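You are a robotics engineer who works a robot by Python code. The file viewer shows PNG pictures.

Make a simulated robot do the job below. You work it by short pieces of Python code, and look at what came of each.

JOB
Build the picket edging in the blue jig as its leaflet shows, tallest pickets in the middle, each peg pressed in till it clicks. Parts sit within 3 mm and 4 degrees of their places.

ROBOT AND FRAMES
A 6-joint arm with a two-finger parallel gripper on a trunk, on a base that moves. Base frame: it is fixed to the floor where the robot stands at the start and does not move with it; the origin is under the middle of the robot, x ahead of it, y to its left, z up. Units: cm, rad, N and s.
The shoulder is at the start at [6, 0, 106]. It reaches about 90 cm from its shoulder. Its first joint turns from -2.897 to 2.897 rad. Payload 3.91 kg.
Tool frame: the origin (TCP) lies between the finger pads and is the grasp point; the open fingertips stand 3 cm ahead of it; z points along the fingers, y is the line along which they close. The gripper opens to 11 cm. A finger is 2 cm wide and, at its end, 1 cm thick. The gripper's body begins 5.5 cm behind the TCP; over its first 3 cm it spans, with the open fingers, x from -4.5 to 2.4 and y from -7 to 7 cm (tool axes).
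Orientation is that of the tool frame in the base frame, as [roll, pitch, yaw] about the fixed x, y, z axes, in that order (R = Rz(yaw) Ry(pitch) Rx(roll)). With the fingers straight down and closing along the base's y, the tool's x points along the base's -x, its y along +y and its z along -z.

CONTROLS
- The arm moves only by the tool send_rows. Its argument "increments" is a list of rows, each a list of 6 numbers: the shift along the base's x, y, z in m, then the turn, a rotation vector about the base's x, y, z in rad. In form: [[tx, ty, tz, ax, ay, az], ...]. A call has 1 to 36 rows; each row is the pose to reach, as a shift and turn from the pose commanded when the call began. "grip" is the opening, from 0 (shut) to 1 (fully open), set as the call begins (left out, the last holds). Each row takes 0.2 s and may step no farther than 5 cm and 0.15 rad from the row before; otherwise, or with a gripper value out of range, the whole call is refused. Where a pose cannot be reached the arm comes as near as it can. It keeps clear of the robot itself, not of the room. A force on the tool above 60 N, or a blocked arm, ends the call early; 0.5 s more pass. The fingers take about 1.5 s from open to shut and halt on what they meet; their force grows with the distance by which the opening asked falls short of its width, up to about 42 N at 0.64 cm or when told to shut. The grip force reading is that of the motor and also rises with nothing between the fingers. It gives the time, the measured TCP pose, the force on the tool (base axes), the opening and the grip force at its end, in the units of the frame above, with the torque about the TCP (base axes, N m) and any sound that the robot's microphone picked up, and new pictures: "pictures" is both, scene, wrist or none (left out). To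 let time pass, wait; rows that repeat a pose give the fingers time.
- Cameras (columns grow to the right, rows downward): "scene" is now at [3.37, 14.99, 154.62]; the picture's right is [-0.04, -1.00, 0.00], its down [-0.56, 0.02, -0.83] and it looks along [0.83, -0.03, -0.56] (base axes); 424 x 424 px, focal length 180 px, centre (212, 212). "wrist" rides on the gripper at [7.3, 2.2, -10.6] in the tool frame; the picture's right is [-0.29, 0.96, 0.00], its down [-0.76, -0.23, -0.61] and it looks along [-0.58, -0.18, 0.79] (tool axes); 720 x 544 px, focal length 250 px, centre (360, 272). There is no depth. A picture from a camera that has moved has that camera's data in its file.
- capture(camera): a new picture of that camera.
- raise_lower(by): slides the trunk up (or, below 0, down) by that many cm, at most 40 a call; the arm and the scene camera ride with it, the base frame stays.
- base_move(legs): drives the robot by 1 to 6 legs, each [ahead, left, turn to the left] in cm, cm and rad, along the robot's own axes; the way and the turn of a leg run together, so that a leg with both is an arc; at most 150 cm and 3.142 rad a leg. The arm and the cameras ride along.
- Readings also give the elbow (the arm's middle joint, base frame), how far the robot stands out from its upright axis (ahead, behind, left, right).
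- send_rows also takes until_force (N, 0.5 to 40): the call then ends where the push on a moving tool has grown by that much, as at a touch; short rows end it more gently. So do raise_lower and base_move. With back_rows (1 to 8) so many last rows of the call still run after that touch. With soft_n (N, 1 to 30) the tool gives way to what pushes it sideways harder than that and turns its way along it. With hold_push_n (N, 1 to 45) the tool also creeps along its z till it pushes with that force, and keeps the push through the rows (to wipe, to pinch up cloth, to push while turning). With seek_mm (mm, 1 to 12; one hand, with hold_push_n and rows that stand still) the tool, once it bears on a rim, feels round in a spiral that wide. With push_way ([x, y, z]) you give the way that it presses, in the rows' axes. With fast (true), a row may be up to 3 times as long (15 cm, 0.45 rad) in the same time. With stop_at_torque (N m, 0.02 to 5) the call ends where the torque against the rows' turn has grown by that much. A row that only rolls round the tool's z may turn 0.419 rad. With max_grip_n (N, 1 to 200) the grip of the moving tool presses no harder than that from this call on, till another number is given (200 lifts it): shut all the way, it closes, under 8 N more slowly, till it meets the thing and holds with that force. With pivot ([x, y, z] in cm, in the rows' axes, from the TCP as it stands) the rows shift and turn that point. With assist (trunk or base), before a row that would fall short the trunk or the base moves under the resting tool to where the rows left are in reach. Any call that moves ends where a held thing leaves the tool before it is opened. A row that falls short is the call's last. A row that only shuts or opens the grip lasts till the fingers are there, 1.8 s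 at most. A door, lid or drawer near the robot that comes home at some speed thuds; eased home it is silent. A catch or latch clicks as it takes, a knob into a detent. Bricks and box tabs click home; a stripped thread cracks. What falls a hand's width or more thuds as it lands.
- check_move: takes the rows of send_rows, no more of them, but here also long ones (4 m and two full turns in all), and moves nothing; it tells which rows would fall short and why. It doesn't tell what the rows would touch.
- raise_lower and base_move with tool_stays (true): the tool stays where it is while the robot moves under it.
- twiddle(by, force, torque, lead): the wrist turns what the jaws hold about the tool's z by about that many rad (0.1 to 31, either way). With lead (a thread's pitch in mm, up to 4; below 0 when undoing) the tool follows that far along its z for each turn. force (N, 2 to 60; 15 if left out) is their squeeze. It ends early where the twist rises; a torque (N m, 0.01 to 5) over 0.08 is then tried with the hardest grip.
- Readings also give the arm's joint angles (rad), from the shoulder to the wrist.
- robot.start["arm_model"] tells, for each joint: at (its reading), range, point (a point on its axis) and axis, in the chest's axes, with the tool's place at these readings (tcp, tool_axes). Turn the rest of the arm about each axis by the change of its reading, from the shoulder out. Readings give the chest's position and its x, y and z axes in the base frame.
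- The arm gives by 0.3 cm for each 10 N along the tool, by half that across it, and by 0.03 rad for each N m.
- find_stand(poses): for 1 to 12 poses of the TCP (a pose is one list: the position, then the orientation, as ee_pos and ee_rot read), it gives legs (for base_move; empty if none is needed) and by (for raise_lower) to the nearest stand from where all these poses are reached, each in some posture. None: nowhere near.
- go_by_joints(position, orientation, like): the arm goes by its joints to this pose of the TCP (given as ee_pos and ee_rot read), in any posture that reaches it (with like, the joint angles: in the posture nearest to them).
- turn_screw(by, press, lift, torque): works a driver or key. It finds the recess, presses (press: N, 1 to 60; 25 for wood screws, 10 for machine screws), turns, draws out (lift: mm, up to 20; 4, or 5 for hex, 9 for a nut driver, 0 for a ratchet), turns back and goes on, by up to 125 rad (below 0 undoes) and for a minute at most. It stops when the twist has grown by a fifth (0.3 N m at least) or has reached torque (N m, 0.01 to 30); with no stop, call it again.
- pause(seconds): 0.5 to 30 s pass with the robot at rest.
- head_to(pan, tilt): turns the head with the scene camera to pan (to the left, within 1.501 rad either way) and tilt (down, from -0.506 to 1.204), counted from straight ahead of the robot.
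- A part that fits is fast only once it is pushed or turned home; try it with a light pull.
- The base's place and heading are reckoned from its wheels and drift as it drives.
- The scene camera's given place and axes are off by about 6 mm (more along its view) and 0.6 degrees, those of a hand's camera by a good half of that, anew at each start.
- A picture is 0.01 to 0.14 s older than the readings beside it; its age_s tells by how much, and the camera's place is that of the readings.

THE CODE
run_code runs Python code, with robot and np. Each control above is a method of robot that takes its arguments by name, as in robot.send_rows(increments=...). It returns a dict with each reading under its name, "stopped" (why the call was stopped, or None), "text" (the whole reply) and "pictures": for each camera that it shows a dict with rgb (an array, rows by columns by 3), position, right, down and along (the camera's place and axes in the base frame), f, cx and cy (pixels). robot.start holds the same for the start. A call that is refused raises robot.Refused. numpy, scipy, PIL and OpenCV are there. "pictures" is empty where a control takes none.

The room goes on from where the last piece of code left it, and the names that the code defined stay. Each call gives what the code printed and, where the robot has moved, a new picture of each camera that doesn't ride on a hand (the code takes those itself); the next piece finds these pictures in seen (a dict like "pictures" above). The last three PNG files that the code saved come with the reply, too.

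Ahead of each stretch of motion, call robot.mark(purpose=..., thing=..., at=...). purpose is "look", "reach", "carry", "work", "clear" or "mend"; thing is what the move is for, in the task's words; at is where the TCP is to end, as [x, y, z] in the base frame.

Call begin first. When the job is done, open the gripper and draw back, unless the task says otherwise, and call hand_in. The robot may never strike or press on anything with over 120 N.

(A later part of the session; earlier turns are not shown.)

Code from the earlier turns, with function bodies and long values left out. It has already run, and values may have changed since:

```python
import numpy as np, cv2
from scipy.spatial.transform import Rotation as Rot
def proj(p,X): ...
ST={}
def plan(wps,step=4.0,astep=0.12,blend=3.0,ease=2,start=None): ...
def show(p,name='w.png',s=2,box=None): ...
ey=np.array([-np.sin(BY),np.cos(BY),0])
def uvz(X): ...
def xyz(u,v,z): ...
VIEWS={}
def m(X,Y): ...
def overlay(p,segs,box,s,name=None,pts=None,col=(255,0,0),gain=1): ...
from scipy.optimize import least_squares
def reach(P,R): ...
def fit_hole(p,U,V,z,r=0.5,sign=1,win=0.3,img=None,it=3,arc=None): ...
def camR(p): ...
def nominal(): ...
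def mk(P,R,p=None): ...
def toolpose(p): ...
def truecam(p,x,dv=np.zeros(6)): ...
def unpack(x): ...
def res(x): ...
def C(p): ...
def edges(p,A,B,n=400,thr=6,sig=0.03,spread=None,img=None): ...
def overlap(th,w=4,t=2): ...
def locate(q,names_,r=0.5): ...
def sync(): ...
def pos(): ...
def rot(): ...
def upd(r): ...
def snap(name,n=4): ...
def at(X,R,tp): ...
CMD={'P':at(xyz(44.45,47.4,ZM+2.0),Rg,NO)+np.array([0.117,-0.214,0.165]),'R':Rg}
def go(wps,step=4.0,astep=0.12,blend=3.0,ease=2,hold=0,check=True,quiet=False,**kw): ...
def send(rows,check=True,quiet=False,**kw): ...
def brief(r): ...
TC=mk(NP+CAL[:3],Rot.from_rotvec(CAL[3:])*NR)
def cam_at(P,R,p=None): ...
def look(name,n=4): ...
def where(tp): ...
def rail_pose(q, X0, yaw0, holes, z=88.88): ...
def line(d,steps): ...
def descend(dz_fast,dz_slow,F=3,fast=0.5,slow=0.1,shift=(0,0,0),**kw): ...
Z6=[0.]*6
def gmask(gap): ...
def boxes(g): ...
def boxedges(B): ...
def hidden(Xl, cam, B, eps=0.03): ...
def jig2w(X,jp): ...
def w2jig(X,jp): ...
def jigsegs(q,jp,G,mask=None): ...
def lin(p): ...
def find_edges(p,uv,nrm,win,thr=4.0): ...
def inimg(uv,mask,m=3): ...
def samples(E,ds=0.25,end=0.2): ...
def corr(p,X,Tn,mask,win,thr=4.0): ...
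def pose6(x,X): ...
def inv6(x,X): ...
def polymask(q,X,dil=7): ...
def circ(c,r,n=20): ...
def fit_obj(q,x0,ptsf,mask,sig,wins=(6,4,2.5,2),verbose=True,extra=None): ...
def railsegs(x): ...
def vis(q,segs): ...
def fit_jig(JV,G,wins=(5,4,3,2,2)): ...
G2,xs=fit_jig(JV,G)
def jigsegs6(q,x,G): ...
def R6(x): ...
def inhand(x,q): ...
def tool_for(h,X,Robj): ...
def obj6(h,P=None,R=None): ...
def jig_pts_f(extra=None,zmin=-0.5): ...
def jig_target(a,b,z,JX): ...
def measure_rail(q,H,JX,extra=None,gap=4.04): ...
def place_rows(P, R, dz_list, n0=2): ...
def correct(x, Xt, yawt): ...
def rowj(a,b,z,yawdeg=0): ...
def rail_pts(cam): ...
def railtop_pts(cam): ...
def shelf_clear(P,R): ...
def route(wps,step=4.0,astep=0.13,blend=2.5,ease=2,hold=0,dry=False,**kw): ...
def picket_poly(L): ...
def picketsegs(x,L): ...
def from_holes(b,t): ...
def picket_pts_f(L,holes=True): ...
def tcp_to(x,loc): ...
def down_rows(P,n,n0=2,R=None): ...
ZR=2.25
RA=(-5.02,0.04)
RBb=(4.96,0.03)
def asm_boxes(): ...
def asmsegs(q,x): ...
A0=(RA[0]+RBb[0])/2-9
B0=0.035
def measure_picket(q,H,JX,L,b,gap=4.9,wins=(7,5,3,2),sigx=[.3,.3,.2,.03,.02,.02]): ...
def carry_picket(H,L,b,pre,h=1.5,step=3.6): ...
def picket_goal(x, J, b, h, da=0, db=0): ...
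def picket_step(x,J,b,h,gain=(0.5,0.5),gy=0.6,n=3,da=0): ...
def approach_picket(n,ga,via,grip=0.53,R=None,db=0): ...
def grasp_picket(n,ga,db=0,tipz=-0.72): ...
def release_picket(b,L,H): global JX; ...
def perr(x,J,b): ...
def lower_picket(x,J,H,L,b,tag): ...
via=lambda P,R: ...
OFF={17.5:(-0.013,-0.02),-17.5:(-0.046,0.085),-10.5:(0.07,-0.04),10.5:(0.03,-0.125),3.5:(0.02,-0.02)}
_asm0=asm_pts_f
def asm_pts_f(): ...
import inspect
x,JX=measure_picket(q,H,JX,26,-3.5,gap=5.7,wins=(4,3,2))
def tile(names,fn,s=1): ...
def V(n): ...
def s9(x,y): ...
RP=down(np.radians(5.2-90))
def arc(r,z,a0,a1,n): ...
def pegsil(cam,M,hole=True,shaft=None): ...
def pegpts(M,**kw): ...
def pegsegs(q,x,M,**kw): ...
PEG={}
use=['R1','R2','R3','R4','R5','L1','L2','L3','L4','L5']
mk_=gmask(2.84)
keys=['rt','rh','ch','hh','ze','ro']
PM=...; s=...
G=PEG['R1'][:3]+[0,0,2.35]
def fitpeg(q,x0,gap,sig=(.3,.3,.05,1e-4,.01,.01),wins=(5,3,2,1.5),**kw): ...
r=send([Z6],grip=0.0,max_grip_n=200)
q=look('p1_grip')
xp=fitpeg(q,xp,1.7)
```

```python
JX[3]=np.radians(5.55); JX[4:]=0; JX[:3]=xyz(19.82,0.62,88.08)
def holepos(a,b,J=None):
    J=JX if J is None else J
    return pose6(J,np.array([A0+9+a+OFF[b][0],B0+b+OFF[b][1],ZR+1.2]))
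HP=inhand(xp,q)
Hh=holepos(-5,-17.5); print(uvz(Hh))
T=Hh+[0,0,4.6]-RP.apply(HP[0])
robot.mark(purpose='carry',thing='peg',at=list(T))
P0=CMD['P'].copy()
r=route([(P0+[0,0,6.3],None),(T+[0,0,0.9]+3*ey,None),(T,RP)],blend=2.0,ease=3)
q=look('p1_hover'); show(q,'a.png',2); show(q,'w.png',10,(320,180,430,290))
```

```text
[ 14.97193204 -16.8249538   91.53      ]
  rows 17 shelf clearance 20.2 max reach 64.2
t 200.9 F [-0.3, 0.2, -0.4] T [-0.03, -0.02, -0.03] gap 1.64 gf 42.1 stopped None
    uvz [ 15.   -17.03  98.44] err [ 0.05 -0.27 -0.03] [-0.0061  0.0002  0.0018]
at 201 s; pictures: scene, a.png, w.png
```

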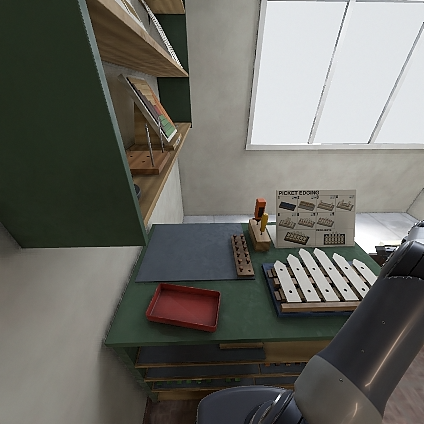

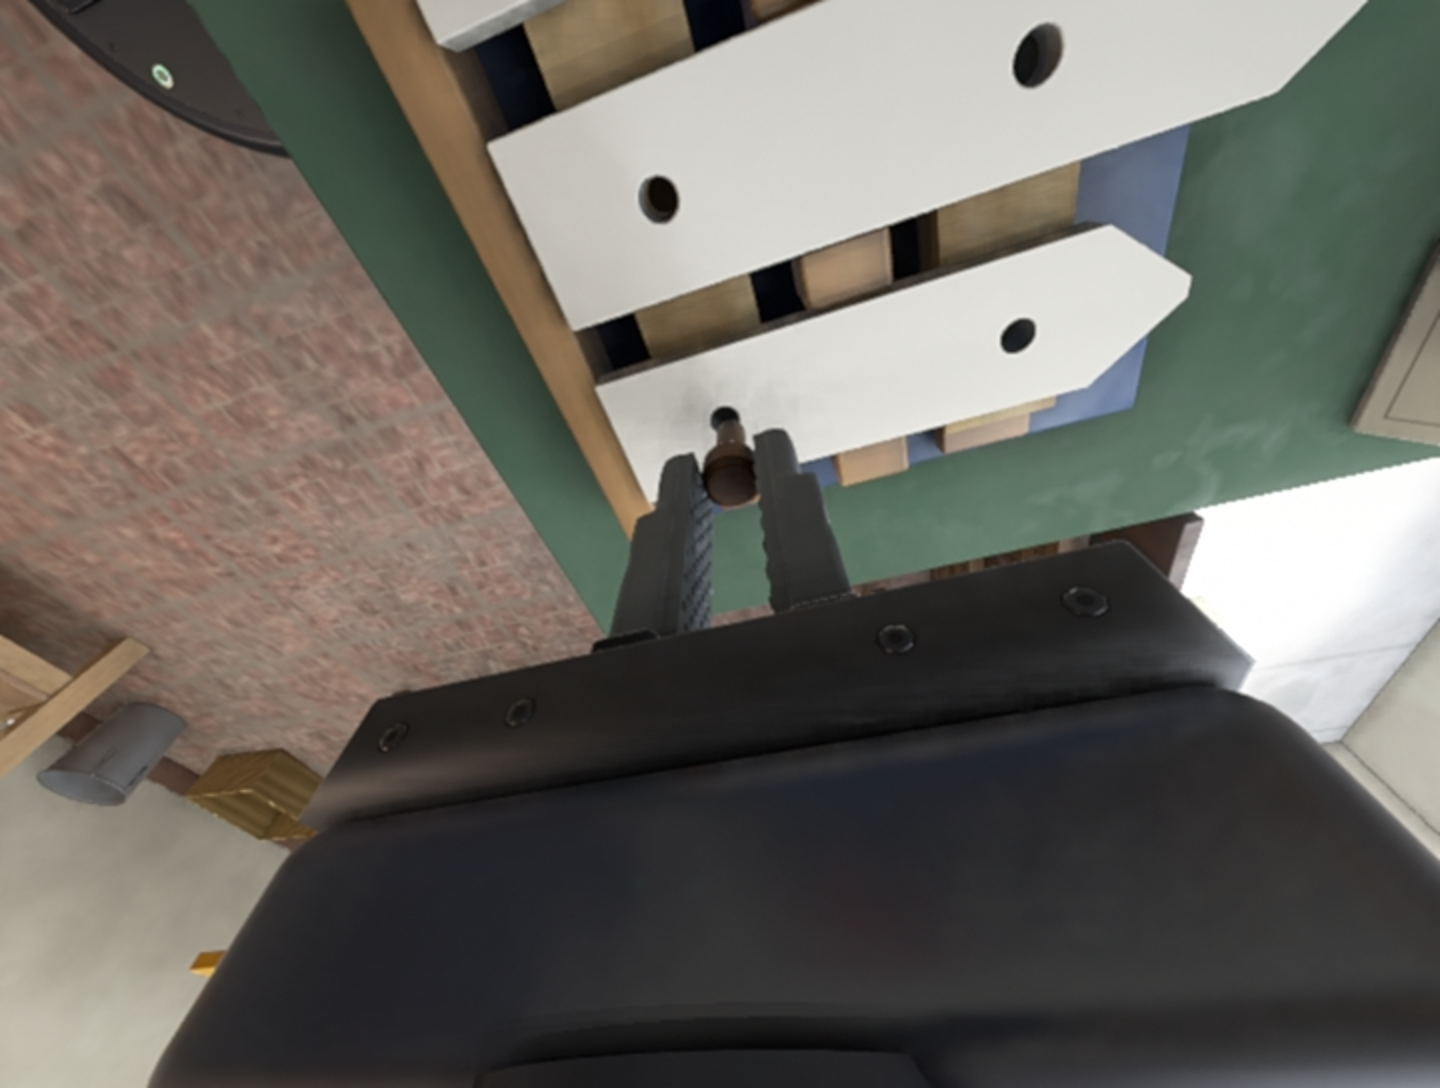

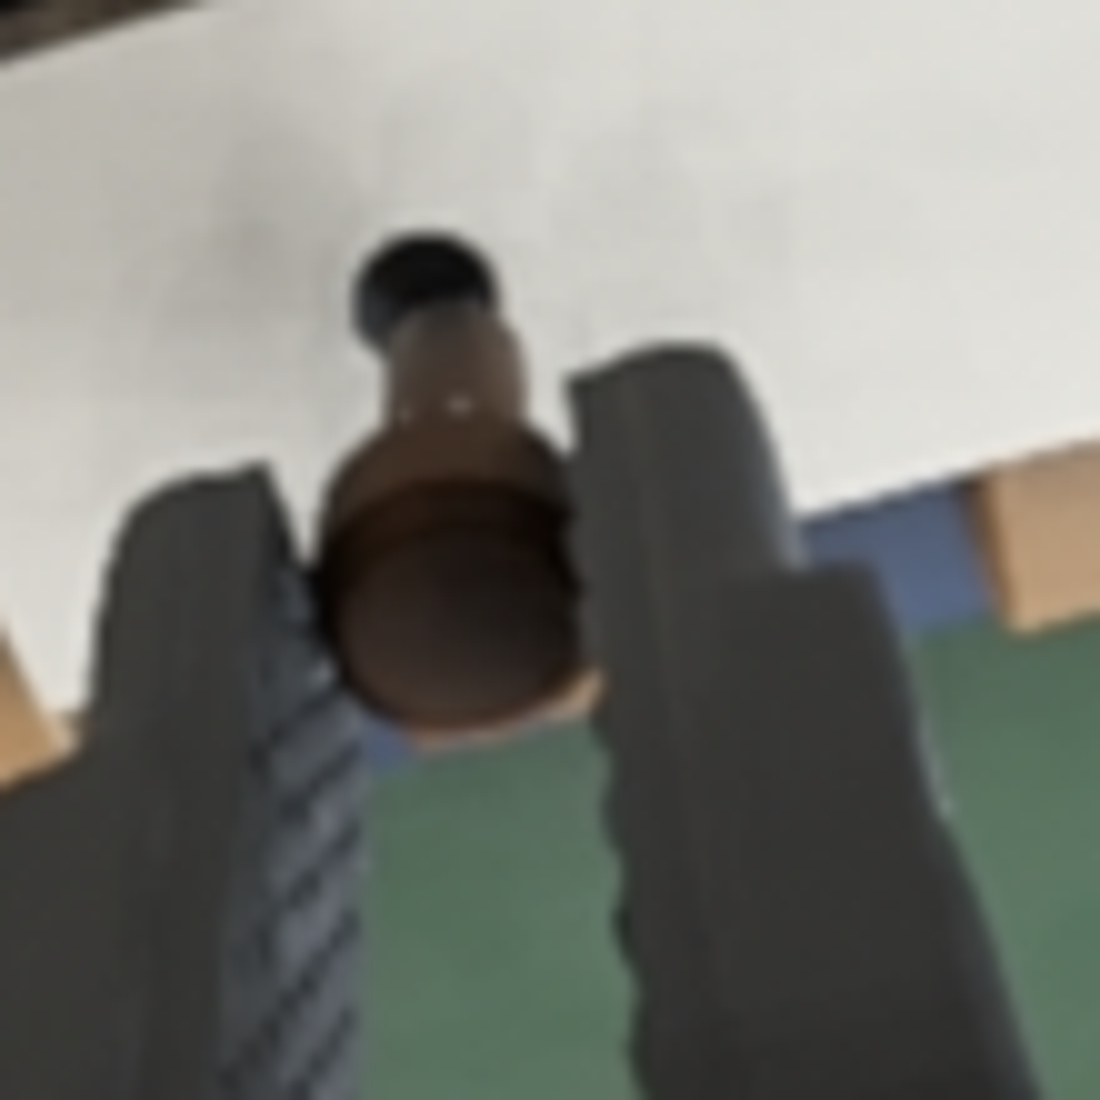

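```python
def pegmask(q,x_,L=4.0):
    m_=np.zeros((544,720),np.uint8)
    for pts in (np.r_[arc(0.92,0,0,6.28,16)[0],arc(0.92,-1.05,0,6.28,16)[0]],np.r_[arc(0.48,-1,0,6.28,16)[0],arc(0.48,-L+0.4,0,6.28,16)[0],arc(0.3,-L,0,6.28,16)[0]]):
        cv2.fillConvexPoly(m_,cv2.convexHull(np.round((proj(q,pose6(x_,pts))-0.5)*16).astype(np.int32)),1,cv2.LINE_8,4)
    return cv2.dilate(m_,np.ones((3,3),np.uint8))>0
xp=obj6(HP)
J=fit_obj(q,JX,asm_pts_f(),gmask(1.64)|pegmask(q,xp),np.array([.4,.4,.2,.01,.003,.003]),wins=(7,5,3,2))
Hh=holepos(-5,-17.5,J); print('hole by model',uvz(Hh).round(3))
az=np.arctan2(*(q['position']-Hh)[[1,0]])
uv,c,rr,er=fit_hole(q,*proj(q,Hh),Hh[2],r=0.55,sign=1,win=0.25,arc=np.linspace(az-1.7,az+1.0,30)); print('hole direct',uvz(c).round(3),rr,er)
for a,b in[(5,-17.5),(5,-10.5),(-5,-10.5)]:
    h0=holepos(a,b,J); uv_,c_,r_,e_=fit_hole(q,*proj(q,h0),h0[2],r=0.55,sign=1,win=0.2); print(a,b,(c_-h0).round(3),round(r_,3))
def shaftsegs(q,x_,L=4.0,rs=0.46,rtip=0.3,lt=0.4):
    cam=inv6(x_,q['position']); az=np.arctan2(cam[1],cam[0]); o=[]
    for s_ in(1,-1):
        d=np.array([np.cos(az+s_*1.5),np.sin(az+s_*1.5),0]); o.append(pose6(x_,np.array([d*rs+[0,0,-1.8],d*rs+[0,0,-L+lt],d*rtip+[0,0,-L]])))
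    o.append(pose6(x_,arc(rs,-L+lt,az-1.5,az+1.5,14)[0])); o.append(pose6(x_,arc(rtip,-L,az-1.5,az+1.5,14)[0])); return o
overlay(q,pegsegs(q,xp,PM,hole=False)+shaftsegs(q,xp)+[arc(0.55,0,0,6.29,30)[0]+Hh],(340,192,395,260),16,'w.png',gain=1.6)
overlay(q,asmsegs(q,J),(200,0,640,300),3,'a.png')
print('peg axis - hole',(uvz(xp[:3])-uvz(Hh)).round(3))
```

```text
Traceback (most recent call last):
  File "code84", line 5, in asm_pts_f
    f0=_asm0(); occ=np.array([[-9,-9+L,b-2.5,b+2.5,ZR,ZR+1.2] for b,L in PLACED]).reshape(-1,6)
  File "code62", line 7, in asm_pts_f
    B=asm_boxes(); E=boxedges(B); i,t=samples(E); X=E[i,0]+(E[i,1]-E[i,0])*t[:,None]; Tn=E[i,1]-E[i,0]; Tn/=np.linalg.norm(Tn,axis=1,keepdims=True)
  File "code62", line 5, in asm_boxes
    return np.r_[boxes(G),[[RA[0]-2,RA[0]+2,RA[1]-21,RA[1]+21,0,ZR],[RBb[0]-2,RBb[0]+2,RBb[1]-21,RBb[1]+21,0,ZR]]]
                 ~~~~~^^^
  File "code35", line 16, in boxes
    w=g['pw'] if abs(k)<3 else g['pw3']; c=7*k if abs(k)<3 else np.sign(k)*g['p3']
                               ~^^^^^^^
IndexError: only integers, slices (`:`), ellipsis (`...`), numpy.newaxis (`None`) and integer or boolean arrays are valid indices
at 201 s; pictures: none, as the robot has not moved
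```

```python
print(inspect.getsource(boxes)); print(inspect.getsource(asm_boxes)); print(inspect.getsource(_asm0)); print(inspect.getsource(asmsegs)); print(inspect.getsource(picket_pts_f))
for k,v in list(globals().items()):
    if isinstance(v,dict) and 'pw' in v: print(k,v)
import gc
for o in gc.get_objects():
    if isinstance(o,dict) and 'pw3' in o: print('gc',o)
import linecache
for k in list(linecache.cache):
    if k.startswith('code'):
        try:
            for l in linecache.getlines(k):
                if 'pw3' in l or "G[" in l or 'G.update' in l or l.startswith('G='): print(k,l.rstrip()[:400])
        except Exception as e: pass
```

```text
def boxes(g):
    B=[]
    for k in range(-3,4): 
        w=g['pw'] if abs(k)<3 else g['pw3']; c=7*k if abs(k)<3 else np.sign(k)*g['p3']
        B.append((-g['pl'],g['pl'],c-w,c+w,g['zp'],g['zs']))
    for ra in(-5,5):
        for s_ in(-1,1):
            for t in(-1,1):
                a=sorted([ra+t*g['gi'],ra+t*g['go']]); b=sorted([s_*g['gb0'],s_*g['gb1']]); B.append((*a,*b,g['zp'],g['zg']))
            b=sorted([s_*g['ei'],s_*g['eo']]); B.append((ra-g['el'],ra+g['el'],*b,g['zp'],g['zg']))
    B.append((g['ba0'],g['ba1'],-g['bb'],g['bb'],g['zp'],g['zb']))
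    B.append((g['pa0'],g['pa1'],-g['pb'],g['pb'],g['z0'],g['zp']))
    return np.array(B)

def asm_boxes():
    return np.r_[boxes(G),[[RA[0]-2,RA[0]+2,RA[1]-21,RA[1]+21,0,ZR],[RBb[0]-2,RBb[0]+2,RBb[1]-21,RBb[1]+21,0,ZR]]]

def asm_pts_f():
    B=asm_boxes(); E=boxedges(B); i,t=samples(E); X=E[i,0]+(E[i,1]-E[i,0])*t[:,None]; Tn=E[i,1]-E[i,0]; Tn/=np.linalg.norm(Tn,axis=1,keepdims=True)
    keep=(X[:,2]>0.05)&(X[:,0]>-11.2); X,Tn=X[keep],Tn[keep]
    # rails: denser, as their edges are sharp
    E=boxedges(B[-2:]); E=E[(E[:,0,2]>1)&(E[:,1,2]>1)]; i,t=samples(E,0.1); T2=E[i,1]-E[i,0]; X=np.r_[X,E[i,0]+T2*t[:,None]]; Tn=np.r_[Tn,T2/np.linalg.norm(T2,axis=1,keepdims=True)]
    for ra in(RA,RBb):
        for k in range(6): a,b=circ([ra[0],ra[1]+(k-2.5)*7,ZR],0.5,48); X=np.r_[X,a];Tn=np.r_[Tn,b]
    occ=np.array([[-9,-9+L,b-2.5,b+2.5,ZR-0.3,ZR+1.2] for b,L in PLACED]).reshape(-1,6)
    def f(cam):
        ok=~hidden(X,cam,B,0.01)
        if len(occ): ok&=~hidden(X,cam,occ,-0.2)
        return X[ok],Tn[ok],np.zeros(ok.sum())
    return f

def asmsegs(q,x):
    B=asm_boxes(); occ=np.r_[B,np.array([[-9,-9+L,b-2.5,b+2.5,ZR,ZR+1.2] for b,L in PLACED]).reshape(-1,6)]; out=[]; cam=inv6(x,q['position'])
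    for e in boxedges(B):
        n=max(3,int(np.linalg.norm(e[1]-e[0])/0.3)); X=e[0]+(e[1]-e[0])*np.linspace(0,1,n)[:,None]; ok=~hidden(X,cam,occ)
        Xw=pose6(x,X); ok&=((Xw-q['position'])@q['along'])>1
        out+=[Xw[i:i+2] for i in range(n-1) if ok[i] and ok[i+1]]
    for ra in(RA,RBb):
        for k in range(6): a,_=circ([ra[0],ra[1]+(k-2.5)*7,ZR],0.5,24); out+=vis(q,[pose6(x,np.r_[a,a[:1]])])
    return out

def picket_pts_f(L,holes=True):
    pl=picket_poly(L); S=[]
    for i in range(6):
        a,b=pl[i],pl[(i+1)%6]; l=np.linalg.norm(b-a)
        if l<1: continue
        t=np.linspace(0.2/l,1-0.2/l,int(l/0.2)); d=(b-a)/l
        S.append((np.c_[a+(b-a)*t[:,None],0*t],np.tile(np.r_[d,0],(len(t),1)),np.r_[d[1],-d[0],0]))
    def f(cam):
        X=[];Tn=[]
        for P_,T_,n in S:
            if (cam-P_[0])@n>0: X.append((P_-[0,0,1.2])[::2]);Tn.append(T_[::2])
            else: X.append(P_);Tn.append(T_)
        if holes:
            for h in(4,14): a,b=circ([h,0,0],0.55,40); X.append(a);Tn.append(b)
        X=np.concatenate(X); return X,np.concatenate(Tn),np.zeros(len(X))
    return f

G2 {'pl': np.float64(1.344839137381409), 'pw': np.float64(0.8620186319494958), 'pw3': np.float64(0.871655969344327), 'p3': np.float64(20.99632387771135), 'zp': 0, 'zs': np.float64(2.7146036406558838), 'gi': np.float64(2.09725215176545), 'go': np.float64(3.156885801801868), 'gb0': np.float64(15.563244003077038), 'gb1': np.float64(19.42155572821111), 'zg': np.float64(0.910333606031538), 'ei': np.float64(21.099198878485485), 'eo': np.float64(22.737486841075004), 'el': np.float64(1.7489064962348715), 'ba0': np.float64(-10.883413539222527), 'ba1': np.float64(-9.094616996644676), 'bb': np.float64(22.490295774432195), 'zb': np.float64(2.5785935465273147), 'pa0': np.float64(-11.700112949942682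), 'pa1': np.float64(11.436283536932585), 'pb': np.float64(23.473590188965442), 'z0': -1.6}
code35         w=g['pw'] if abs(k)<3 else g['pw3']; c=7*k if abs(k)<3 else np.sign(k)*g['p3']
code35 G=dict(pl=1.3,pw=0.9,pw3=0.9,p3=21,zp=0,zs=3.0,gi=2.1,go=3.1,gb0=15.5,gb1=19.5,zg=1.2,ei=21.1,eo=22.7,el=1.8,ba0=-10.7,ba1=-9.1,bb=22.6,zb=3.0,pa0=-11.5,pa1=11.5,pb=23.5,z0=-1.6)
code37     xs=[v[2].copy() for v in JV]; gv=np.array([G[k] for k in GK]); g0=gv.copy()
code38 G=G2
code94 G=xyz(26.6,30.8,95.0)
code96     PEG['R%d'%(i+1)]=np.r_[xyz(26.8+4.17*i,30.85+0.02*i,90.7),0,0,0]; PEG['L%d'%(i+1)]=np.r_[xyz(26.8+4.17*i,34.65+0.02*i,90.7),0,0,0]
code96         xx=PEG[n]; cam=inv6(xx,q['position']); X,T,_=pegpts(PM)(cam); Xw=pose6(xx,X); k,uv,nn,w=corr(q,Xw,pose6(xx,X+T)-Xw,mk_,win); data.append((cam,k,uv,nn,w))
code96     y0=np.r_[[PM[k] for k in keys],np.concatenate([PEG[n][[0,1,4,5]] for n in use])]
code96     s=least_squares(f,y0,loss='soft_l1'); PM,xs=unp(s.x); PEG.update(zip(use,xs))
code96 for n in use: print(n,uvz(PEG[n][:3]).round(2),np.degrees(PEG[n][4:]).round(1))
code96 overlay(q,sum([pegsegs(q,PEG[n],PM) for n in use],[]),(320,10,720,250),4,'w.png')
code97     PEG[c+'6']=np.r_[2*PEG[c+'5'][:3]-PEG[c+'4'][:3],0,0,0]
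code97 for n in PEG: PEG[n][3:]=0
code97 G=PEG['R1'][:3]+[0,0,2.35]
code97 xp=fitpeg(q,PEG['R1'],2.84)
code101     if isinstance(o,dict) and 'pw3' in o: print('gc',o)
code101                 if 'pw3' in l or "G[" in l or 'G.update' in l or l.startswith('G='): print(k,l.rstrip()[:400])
at 201 s; pictures: none, as the robot has not moved
```

```python
G=G2
xp=obj6(HP)
J=fit_obj(q,JX,asm_pts_f(),gmask(1.64)|pegmask(q,xp),np.array([.4,.4,.2,.01,.003,.003]),wins=(7,5,3,2))
Hh=holepos(-5,-17.5,J); print('hole by model',uvz(Hh).round(3))
az=np.arctan2(*(q['position']-Hh)[[1,0]])
uv,c,rr,er=fit_hole(q,*proj(q,Hh),Hh[2],r=0.55,sign=1,win=0.25,arc=np.linspace(az-1.7,az+1.0,30)); print('hole direct',uvz(c).round(3),rr,er)
for a,b in[(5,-17.5),(5,-10.5),(-5,-10.5)]:
    h0=holepos(a,b,J); uv_,c_,r_,e_=fit_hole(q,*proj(q,h0),h0[2],r=0.55,sign=1,win=0.2); print(a,b,(c_-h0).round(3),round(r_,3))
def shaftsegs(q,x_,L=4.0,rs=0.46,rtip=0.3,lt=0.4):
    cam=inv6(x_,q['position']); az=np.arctan2(cam[1],cam[0]); o=[]
    for s_ in(1,-1):
        d=np.array([np.cos(az+s_*1.5),np.sin(az+s_*1.5),0]); o.append(pose6(x_,np.array([d*rs+[0,0,-1.8],d*rs+[0,0,-L+lt],d*rtip+[0,0,-L]])))
    o.append(pose6(x_,arc(rs,-L+lt,az-1.5,az+1.5,14)[0])); o.append(pose6(x_,arc(rtip,-L,az-1.5,az+1.5,14)[0])); return o
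overlay(q,pegsegs(q,xp,PM,hole=False)+shaftsegs(q,xp)+[arc(0.55,0,0,6.29,30)[0]+Hh],(340,192,395,260),16,'w.png',gain=1.6)
overlay(q,asmsegs(q,J),(200,0,640,300),3,'a.png')
print('peg axis - hole',(uvz(xp[:3])-uvz(Hh)).round(3))
```

```text
fit [19.693  0.667 88.166] yaw 5.4 tilt [ 0.14 -0.01] n 560 med 0.21 sd [0.006 0.004 0.02 ] [0.02 0.07 0.07]
hole by model [ 14.8   -16.773  91.573]
hole direct [ 14.81  -16.77   91.573] 0.5272656534151035 0.0024492118136125174
5 -17.5 [0.004 0.004 0.   ] 0.535
5 -10.5 [ 0.    -0.014  0.   ] 0.569
-5 -10.5 [-0.013 -0.003  0.   ] 0.554
peg axis - hole [ 0.172 -0.051  4.557]
at 201 s; pictures: w.png, a.png
```

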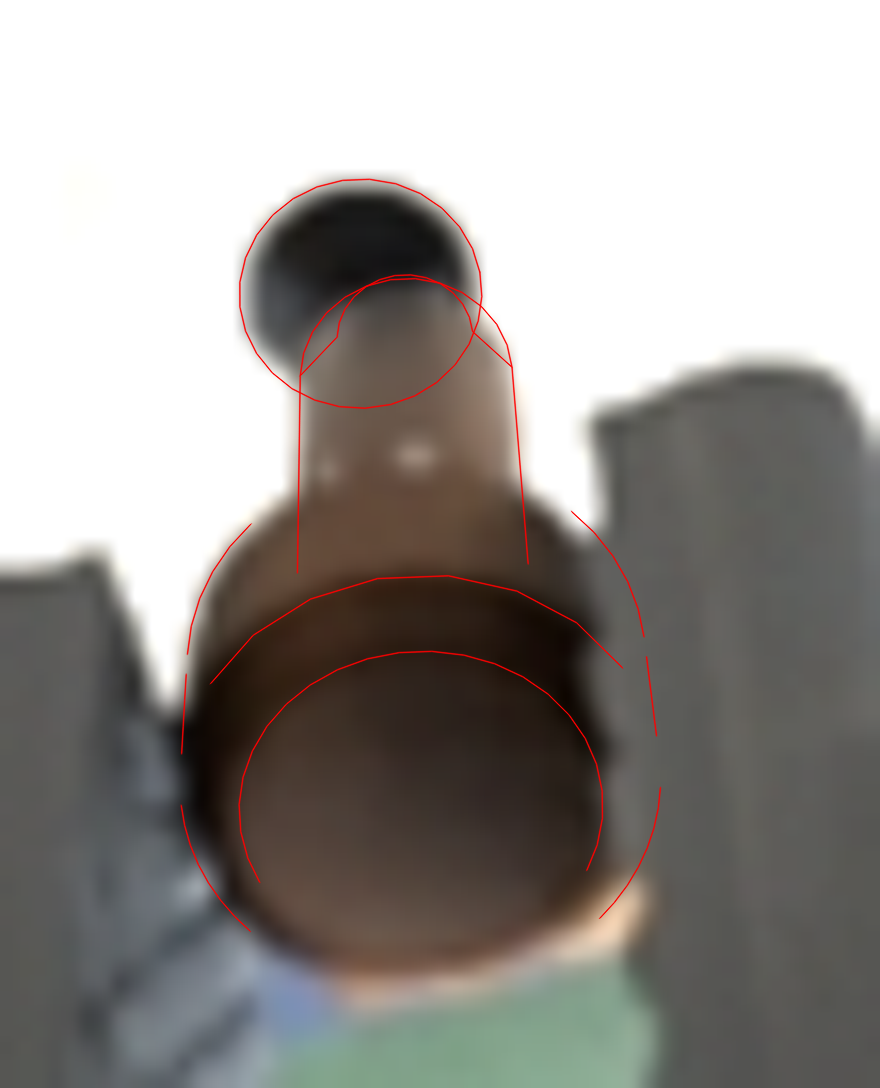

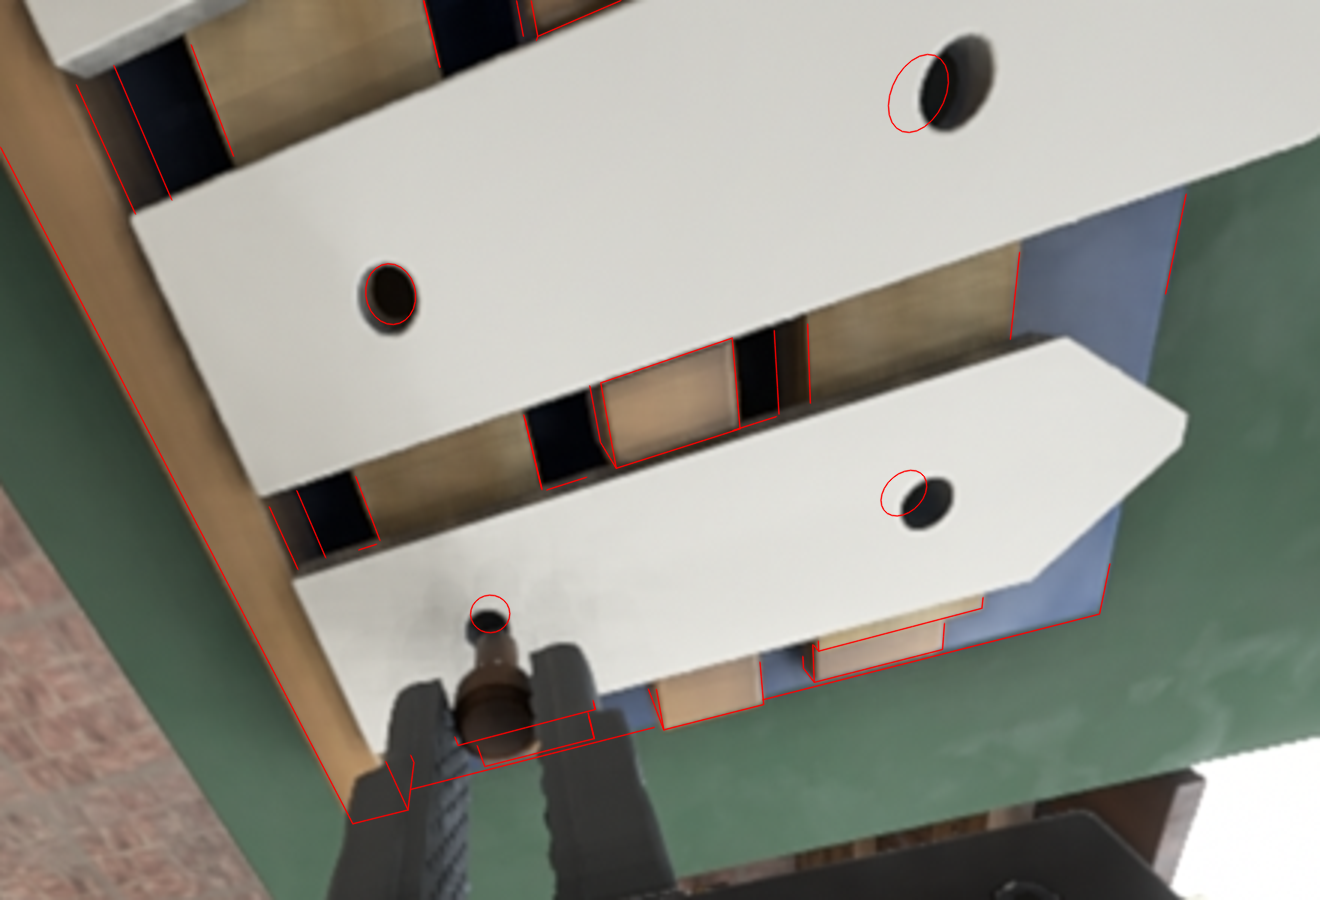

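```python
aim=Hh+Rot.from_euler('z',J[3]).apply([-OFF[-17.5][0]/2,-OFF[-17.5][1]/2,0])
d=aim-xp[:3]; d[:2]*=0.8; print(d)
ZSEAT=CMD['P'][2]+d[2]+1.05
Pt=CMD['P']+[d[0],d[1],0]; Pt[2]=ZSEAT+0.3
robot.mark(purpose='work',thing='peg',at=[Pt[0],Pt[1],ZSEAT])
r=send(down_rows(Pt,10,1),until_force=5); print(r['text']); print('above seat',pos()[2]-ZSEAT)
q=look('p1_2')
J2=fit_obj(q,J,asm_pts_f(),gmask(1.64)|pegmask(q,obj6(HP)),np.array([.4,.4,.2,.01,.003,.003]),wins=(7,5,3,2))
xp=obj6(HP); print('peg - hole',(uvz(xp[:3])-uvz(holepos(-5,-17.5,J2))).round(3))
overlay(q,pegsegs(q,xp,PM,hole=False)+[arc(0.55,0,0,6.29,30)[0]+holepos(-5,-17.5,J2)],(340,192,395,260),16,'w.png',gain=1.3)
```

```text
[-1.19137326e-01 -2.58792122e-03 -4.55745857e+00]
t 203.6 F [0.0, -1.2, -1.8] T [-0.03, 0.09, 0.01] gap 1.64 gf 41.6 stopped stopped in row 10: the force on the tool changed by as much as was asked; the commanded pose now lies on the row's line, as far along as the tool got
    uvz [ 14.82 -16.96  95.8 ] err [0. 0. 0.] [0. 0. 0.]
time_s: 203.6
ee_pos: [65.11, -25.27, 95.57]
ee_rot: [-3.138, 0.005, 1.666]
contact_force: [0.0, -1.2, -1.8]
torque: [-0.03, 0.09, 0.01]
finger_gap: 1.64
grasp_force: 41.6
joint angles: [0.955, 1.068, 0.0, 0.71, -0.005, 1.36, 0.621]
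elbow: [43.98, -0.57, 125.98]
joints allow a turn about the tool's z of: [2.269, -3.491]
trunk travel left (down, up): [-50.0, 9.0]
robot x, y, heading: [18.32, 21.61, 0.1]
stands out: [47.9, 29.6, 29.6, 56.7]
chest position: [17.92, 21.71, 106.04]
chest axes: [[0.9953, 0.0971, -0.0007], [-0.0971, 0.9953, 0.001], [0.0008, -0.0009, 1.0]]
head pan, tilt: [-0.035, 0.593]
stopped in row 10: the force on the tool changed by as much as was asked; the commanded pose now lies on the row's line, as far along as the tool got
above seat 0.8341415910247036
  fit [19.618  0.375 88.211] yaw 5.38 tilt [-0.21  0.25] n 494 med 0.3 sd [0.006 0.004 0.017] [0.02 0.07 0.07]
peg - hole [0.076 0.011 1.716]
at 204 s; pictures: scene, w.png
```

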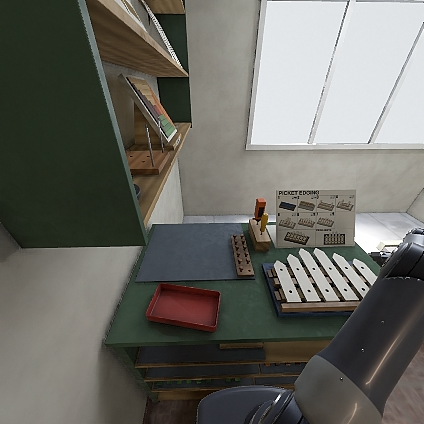

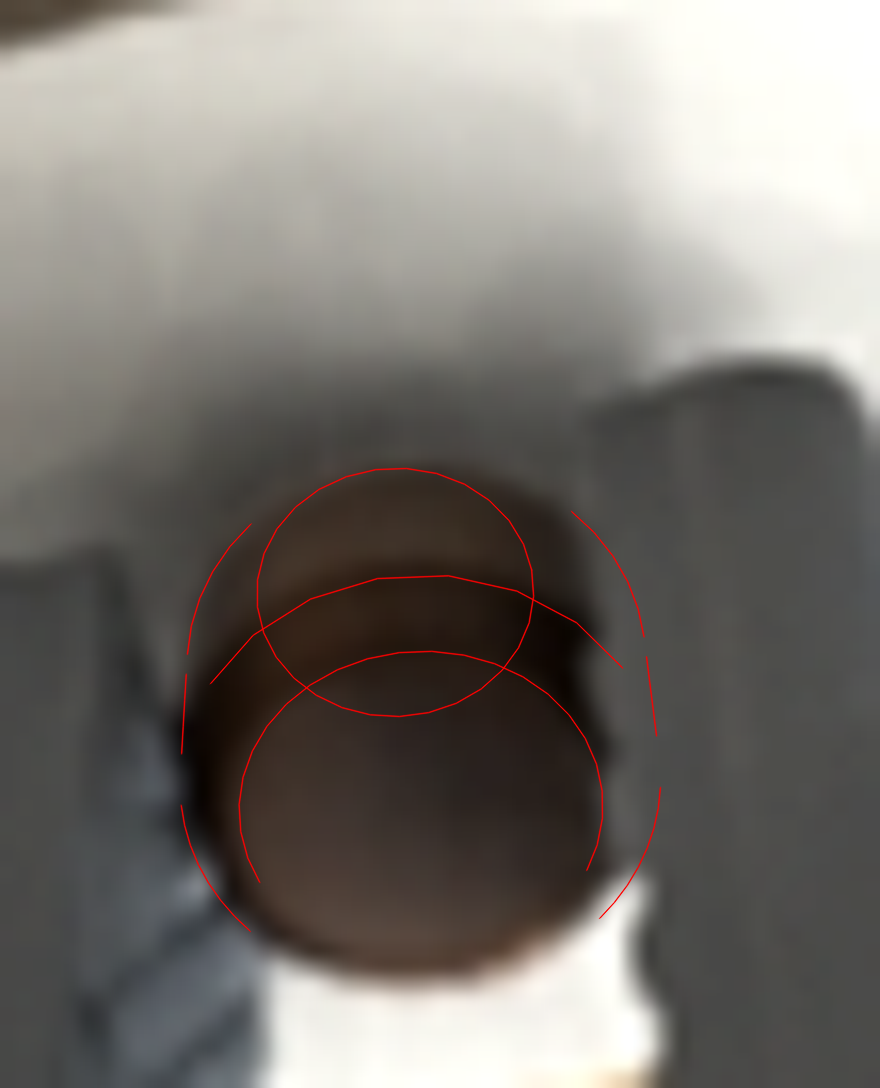

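```python
JX1=J2.copy()
r=send(down_rows(CMD['P']+[0,0,-1.8],7,1),until_force=30); print(r['text']); print('above seat',pos()[2]-ZSEAT)
q=look('p1_3')
xp=fitpeg(q,obj6(HP),1.64,hole=False)
J2=fit_obj(q,J2,asm_pts_f(),gmask(1.64)|pegmask(q,obj6(HP)),np.array([.4,.4,.2,.01,.003,.003]),wins=(7,5,3,2))
print('peg - hole',(uvz(xp[:3])-uvz(holepos(-5,-17.5,J2))).round(3))
overlay(q,pegsegs(q,obj6(HP),PM,hole=False)+[arc(0.55,0,0,6.29,30)[0]+holepos(-5,-17.5,J2)],(340,192,395,260),16,'w.png',gain=1.6)
```

```text
t 205.2 F [-1.0, 0.1, 16.8] T [0.07, 0.0, 0.01] gap 1.64 gf 41.8 stopped None
    heard: snap
    uvz [ 14.82 -16.93  94.87] err [0.   0.02 0.88] [-0.0052 -0.0071  0.0021]
time_s: 205.2
ee_pos: [64.92, -25.14, 94.9]
ee_rot: [3.138, 0.01, 1.664]
contact_force: [-1.0, 0.1, 16.8]
torque: [0.07, 0.0, 0.01]
finger_gap: 1.64
grasp_force: 41.8
joint angles: [0.955, 1.077, 0.0, 0.724, -0.003, 1.332, 0.62]
elbow: [43.74, -0.49, 125.97]
joints allow a turn about the tool's z of: [2.269, -3.491]
trunk travel left (down, up): [-50.0, 9.0]
robot x, y, heading: [18.32, 21.61, 0.1]
stands out: [47.8, 29.6, 29.6, 56.6]
chest position: [17.94, 21.85, 105.95]
chest axes: [[0.9953, 0.0971, 0.0001], [-0.0971, 0.9953, 0.0], [-0.0001, 0.0, 1.0]]
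head pan, tilt: [-0.035, 0.593]
heard: snap
above seat -0.08793759693614334
  peg in tool frame [-0.007  0.072  2.341] tilt [ 0.2 -0.1]
  fit [19.774  0.551 87.866] yaw 5.49 tilt [0.29 0.03] n 309 med 0.33 sd [0.009 0.007 0.027] [0.03 0.11 0.11]
peg - hole [-0.024 -0.067  0.428]
at 205 s; pictures: scene, w.png
```

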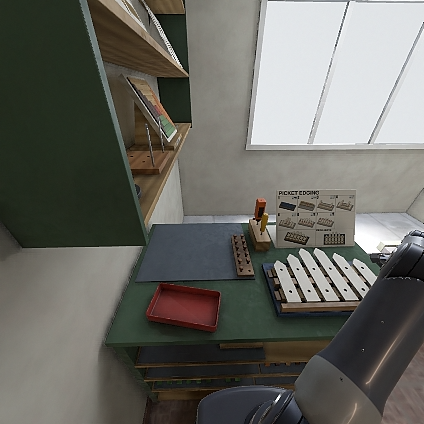

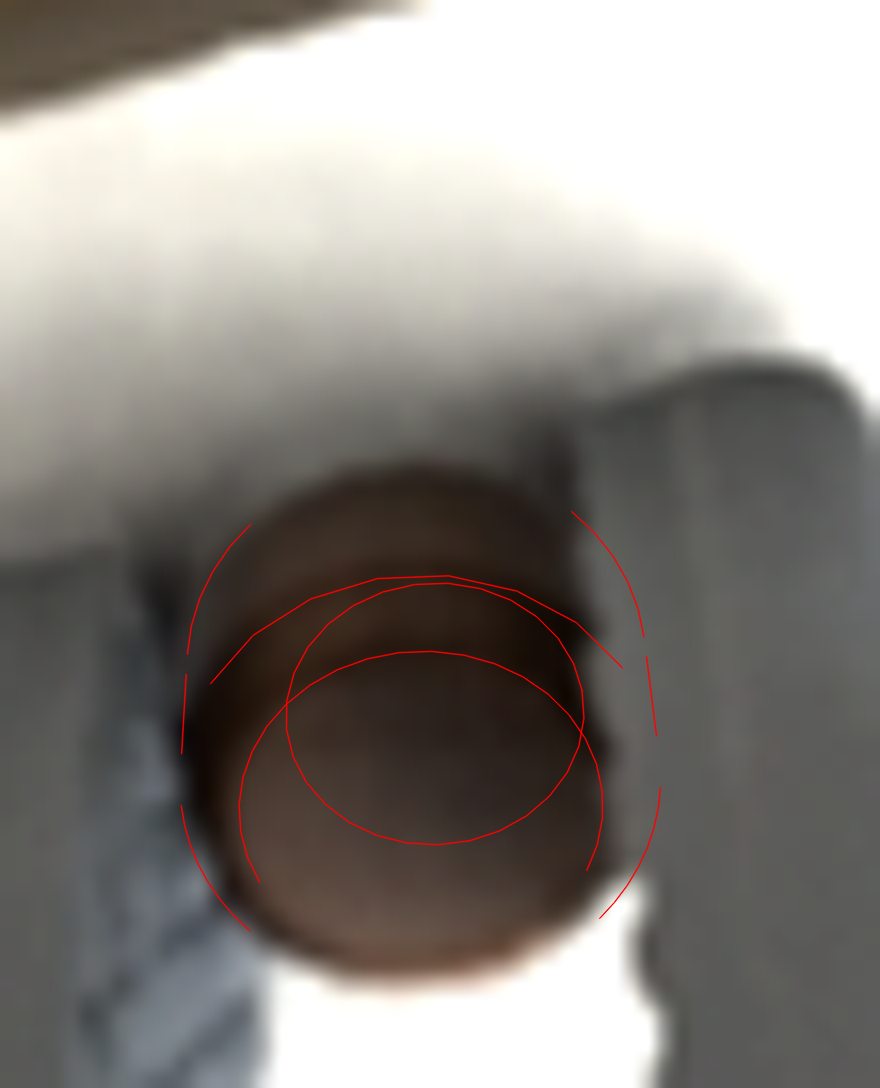

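```python
def reg(q,J0,gap,xp_=None,wins=(7,5,3,2),sig=(.5,.5,.5,.01,.005,.005)):
    m_=gmask(gap)
    if xp_ is not None: m_=m_|pegmask(q,xp_)
    for (a,b) in PEGGED: m_=m_|pegmask(q,np.r_[holepos(a,b,J0)+[0,0,1.05],0,0,0],L=1.4)
    return fit_obj(q,J0,asm_pts_f(),m_,np.array(sig),wins=wins)
PEGGED=[]
qa=cam_at(np.r_[CMD['P'][:2],pos()[2]],CMD['R'],VIEWS['p1_3']); xa=obj6(HP,*qa['ee'])
Ja=reg(qa,JX1,1.64,xa); print('pressed: peg - hole',(uvz(xa[:3])-uvz(holepos(-5,-17.5,Ja))).round(3))
r=send(down_rows(CMD['P']+[0,0,1.1],2,1)); print('z',pos()[2],r['text'].split('head pan')[1])
q=look('p1_4'); xa=obj6(HP); Ja=reg(q,Ja,1.64,xa); print('pulled: peg - hole',(uvz(xa[:3])-uvz(holepos(-5,-17.5,Ja))).round(3))
overlay(q,asmsegs(q,Ja),(200,0,640,300),3,'a.png')
```

```text
fit [19.612  0.358 87.923] yaw 5.4 tilt [-0.51  0.11] n 466 med 0.36 sd [0.006 0.005 0.022] [0.02 0.09 0.09]
pressed: peg - hole [0.082 0.01  0.998]
t 205.8 F [0.3, 0.1, -1.9] T [-0.05, -0.02, -0.01] gap 1.64 gf 42.2 stopped None
    uvz [ 14.78 -16.96  94.95] err [-0.04 -0.   -0.15] [-0.0031 -0.0024  0.0014]
z 94.94547548992757 , tilt: [-0.035, 0.593]
  fit [19.618  0.352 88.076] yaw 5.39 tilt [-0.8  -0.16] n 466 med 0.39 sd [0.006 0.006 0.022] [0.02 0.09 0.09]
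pulled: peg - hole [ 0.093 -0.003  0.994]
at 206 s; pictures: scene, a.png
```

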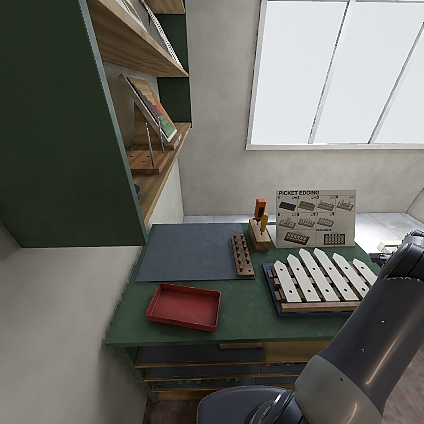

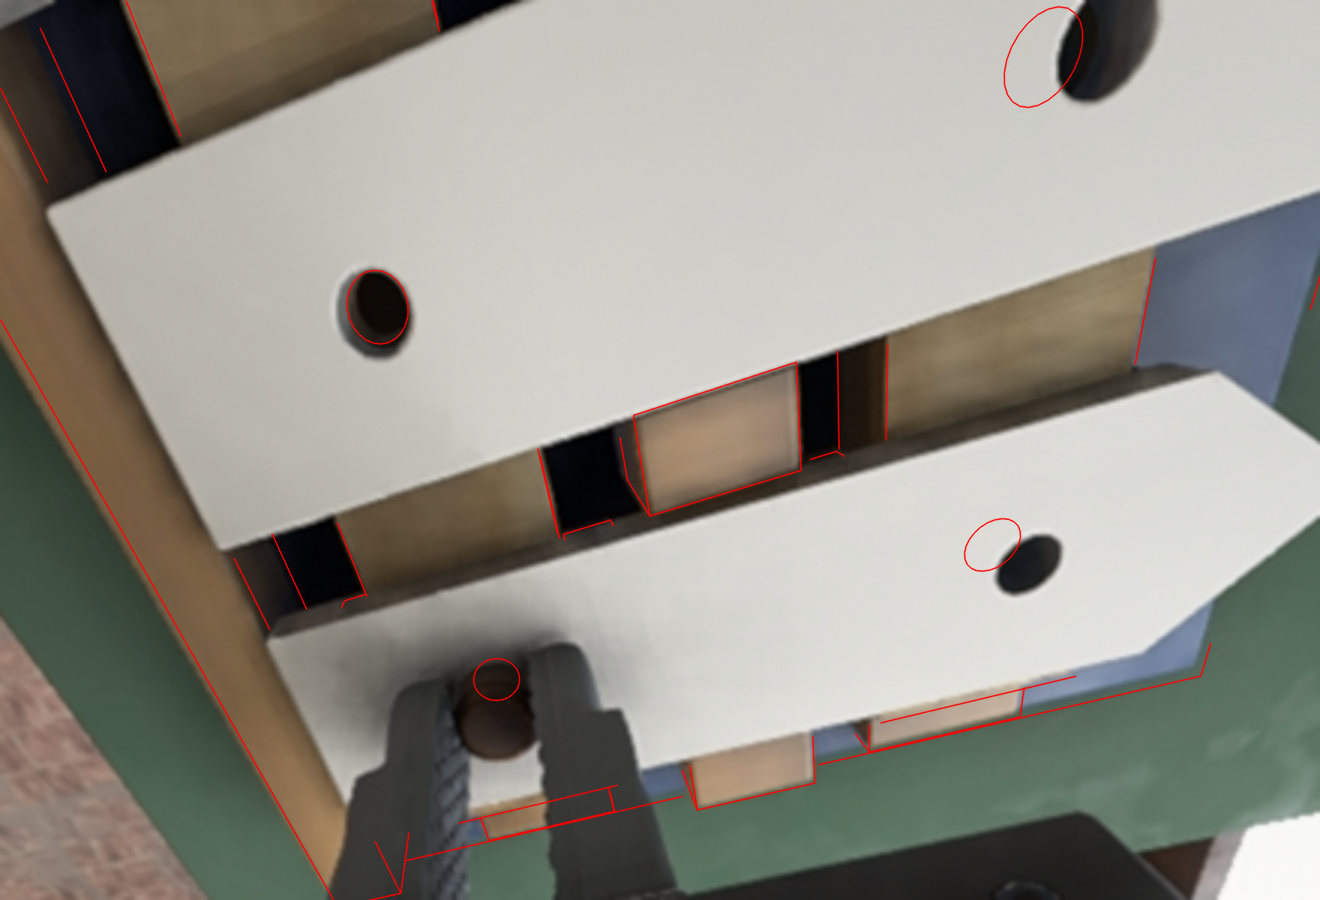

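```python
GO=0.27
def heard(r): return [l for l in r['text'].split('\n') if l.startswith('heard')]
def letgo():
    robot.mark(purpose='clear',thing='peg',at=list(CMD['P']+[0,0,2.8]))
    return send([Z6],grip=GO)
def rows_to(wps,tail=(),**kw):
    rows=plan(wps,start=(CMD['P'],CMD['R']),**kw)
    for dv in tail: rows.append(list(map(float,np.array(rows[-1][:3])+np.array(dv)/100))+rows[-1][3:])
    ps=[(CMD['P']+np.array(r_[:3])*100,Rot.from_rotvec(r_[3:])*CMD['R']) for r_ in rows]
    cl=min(shelf_clear(*p_) for p_ in ps); mr=max(reach(*p_) for p_ in ps); print('  rows',len(rows),'shelf',round(cl,1),'max reach',round(mr,1)); assert cl>1.5 and mr<69.6
    return rows
PCOR=np.zeros(3)
def fetch(n,R=None,via=()):
    global HP,PCOR
    R=RP if R is None else R
    Pg=PEG[n][:3]+PCOR-R.apply([0,0,2.35])
    robot.mark(purpose='reach',thing='peg',at=list(Pg))
    top=CMD['P'].copy(); top[2]=97.8
    rows=rows_to([(top,None)]+list(via)+[(Pg+[0,0,4.3],R),(Pg+[0,0,1.2],R)],tail=[(0,0,-0.75),(0,0,-0.45)],step=4.0,astep=0.13,blend=2.0,ease=2)
    r=send(rows); assert not r['stopped']
    q=look(n+'_in'); x_=fitpeg(q,np.r_[PEG[n][:3]+PCOR,0,0,0],ST['finger_gap'],wins=(7,5,3,2,1.5))
    e=R.inv().apply(x_[:3]-CMD['P'])-[0,0,2.35]; PCOR=x_[:3]-PEG[n][:3]; PCOR[2]=0
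    overlay(q,pegsegs(q,x_,PM),(325,195,420,275),8,'a.png',gain=1.2)
    assert abs(e[0])<0.6 and abs(e[1])<0.6
    if abs(e[0])>0.3 or abs(e[1])>0.18:
        send(down_rows(CMD['P']+R.apply([0.8*e[0],0.8*e[1],0]),1,1)); q=look(n+'_in2'); x_=fitpeg(q,x_,ST['finger_gap'])
    r=send([Z6],grip=0.0); assert 1.55<ST['finger_gap']<1.75
    q=look(n+'_grip'); x_=fitpeg(q,x_,1.7); HP=inhand(x_,q)
    overlay(q,pegsegs(q,x_,PM),(325,195,420,275),8,'a.png',gain=1.2)
def hover(a,b,R=None,via=(),up=6.2,upshift=(0,0,0)):
    global JX
    R=RP if R is None else R
    Pt=holepos(a,b)+[0,0,4.55]-R.apply(HP[0])
    robot.mark(purpose='carry',thing='peg',at=list(Pt))
    rows=rows_to([(CMD['P']+[0,0,up]+upshift,None)]+list(via)+[(Pt+[0,0,0.8]+3*ey,R),(Pt,R)],step=4.0,astep=0.13,blend=2.0,ease=3)
    r=send(rows); assert not r['stopped'] and 1.55<ST['finger_gap']<1.75
    return aimpeg(a,b)
def aimpeg(a,b):
    global JX
    q=look('hov%g_%g'%(a,b)); x_=obj6(HP); J=reg(q,JX,1.64,x_); Hh=holepos(a,b,J)
    az=np.arctan2(*(q['position']-Hh)[[1,0]])
    uv,c,rr,er=fit_hole(q,*proj(q,Hh),Hh[2],r=0.55,sign=1,win=0.25,arc=np.linspace(az-1.3,az+1.3,30))
    rail=pose6(J,np.array([(RA if a<0 else RBb)[0],(RA if a<0 else RBb)[1]+b,ZR+1.2]))
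    tip=pose6(x_,np.array([0,0,-3.9]))
    print('  direct - model',(uvz(c)-uvz(Hh)).round(3),'r',round(rr,3),'rail - hole',(uvz(rail)-uvz(Hh)).round(3),'tip - hole',(uvz(tip)-uvz(Hh)).round(3))
    overlay(q,pegsegs(q,x_,PM,hole=False)+shaftsegs(q,x_,L=3.9)+[arc(0.55,0,0,6.29,30)[0]+Hh],(340,192,395,260),12,'w.png',gain=1.2)
    o=pose6(J,np.array([a,b,3.45])); JX=J.copy(); JX[4:]=0; JX[:3]+=o-pose6(JX,np.array([a,b,3.45]))
    ok=np.linalg.norm(c-Hh)<0.12
    aim=((c+Hh)/2+rail)/2 if ok else (c+rail)/2
    d=aim-(tip+x_[:3])/2; d[2]=Hh[2]+1.0-x_[2]; print('  move',d.round(3))
    return d,ok
PEGGED.append((-5,-17.5)); OFF[-17.5]=(0.0,0.03)
JX=J.copy(); JX[4:]=0
letgo(); fetch('L1'); d,ok=hover(-5,-10.5)
```

```text
t 206.5 F [0.5, -0.3, -0.2] T [-0.02, 0.04, -0.01] gap 3.04 gf 0.0 stopped None
    mean force: [0.06, -0.07, -0.53]
    uvz [ 14.68 -16.77  95.05] err [-0.16  0.17 -0.05] [ 0.0087 -0.0028 -0.001 ]
  rows 19 shelf 18.5 max reach 63.7
t 211.4 F [0.2, 0.6, 0.2] T [-0.01, -0.02, 0.04] gap 3.04 gf 0.0 stopped None
    uvz [26.77 34.77 92.96] err [ 0.02  0.19 -0.09] [ 0.0016 -0.0009  0.0025]
  peg in tool frame [-0.332 -0.026  2.323] tilt [ 0.2 -0.1]
t 212.1 F [0.3, 0.2, -0.4] T [0.0, -0.01, 0.0] gap 3.04 gf 0.0 stopped None
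    uvz [26.7  34.59 92.93] err [-0.04  0.28 -0.12] [0.0015 0.0006 0.0038]
  peg in tool frame [-0.099  0.017  2.296] tilt [ 0.3 -0. ]
t 212.6 F [0.2, 0.0, -0.4] T [0.01, 0.03, -0.01] gap 1.67 gf 42.3 stopped None
    mean force: [0.11, -0.38, 0.14]
    uvz [26.57 34.48 93.05] err [-0.17  0.16 -0.  ] [ 0.0014  0.0018 -0.0059]
  peg in tool frame [-0.089  0.017  2.291] tilt [ 0.5 -0.4]
  rows 17 shelf 18.6 max reach 58.7
t 217.0 F [0.4, -0.2, -0.4] T [0.02, 0.04, -0.04] gap 1.67 gf 41.6 stopped None
    uvz [14.8  -9.67 98.5 ] err [-0.04  0.13  0.04] [ 0.0022  0.0004 -0.0057]
  fit [19.668  0.41  88.097] yaw 5.92 tilt [-0.56 -0.09] n 616 med 0.26 sd [0.005 0.005 0.014] [0.02 0.08 0.07]
  direct - model [0.032 0.024 0.   ] r 0.534 rail - hole [-0.061  0.044 -0.   ] tip - hole [-0.037  0.297  0.618]
  move [ 0.05  -0.25  -3.518]
at 217 s; pictures: scene, a.png, w.png
```

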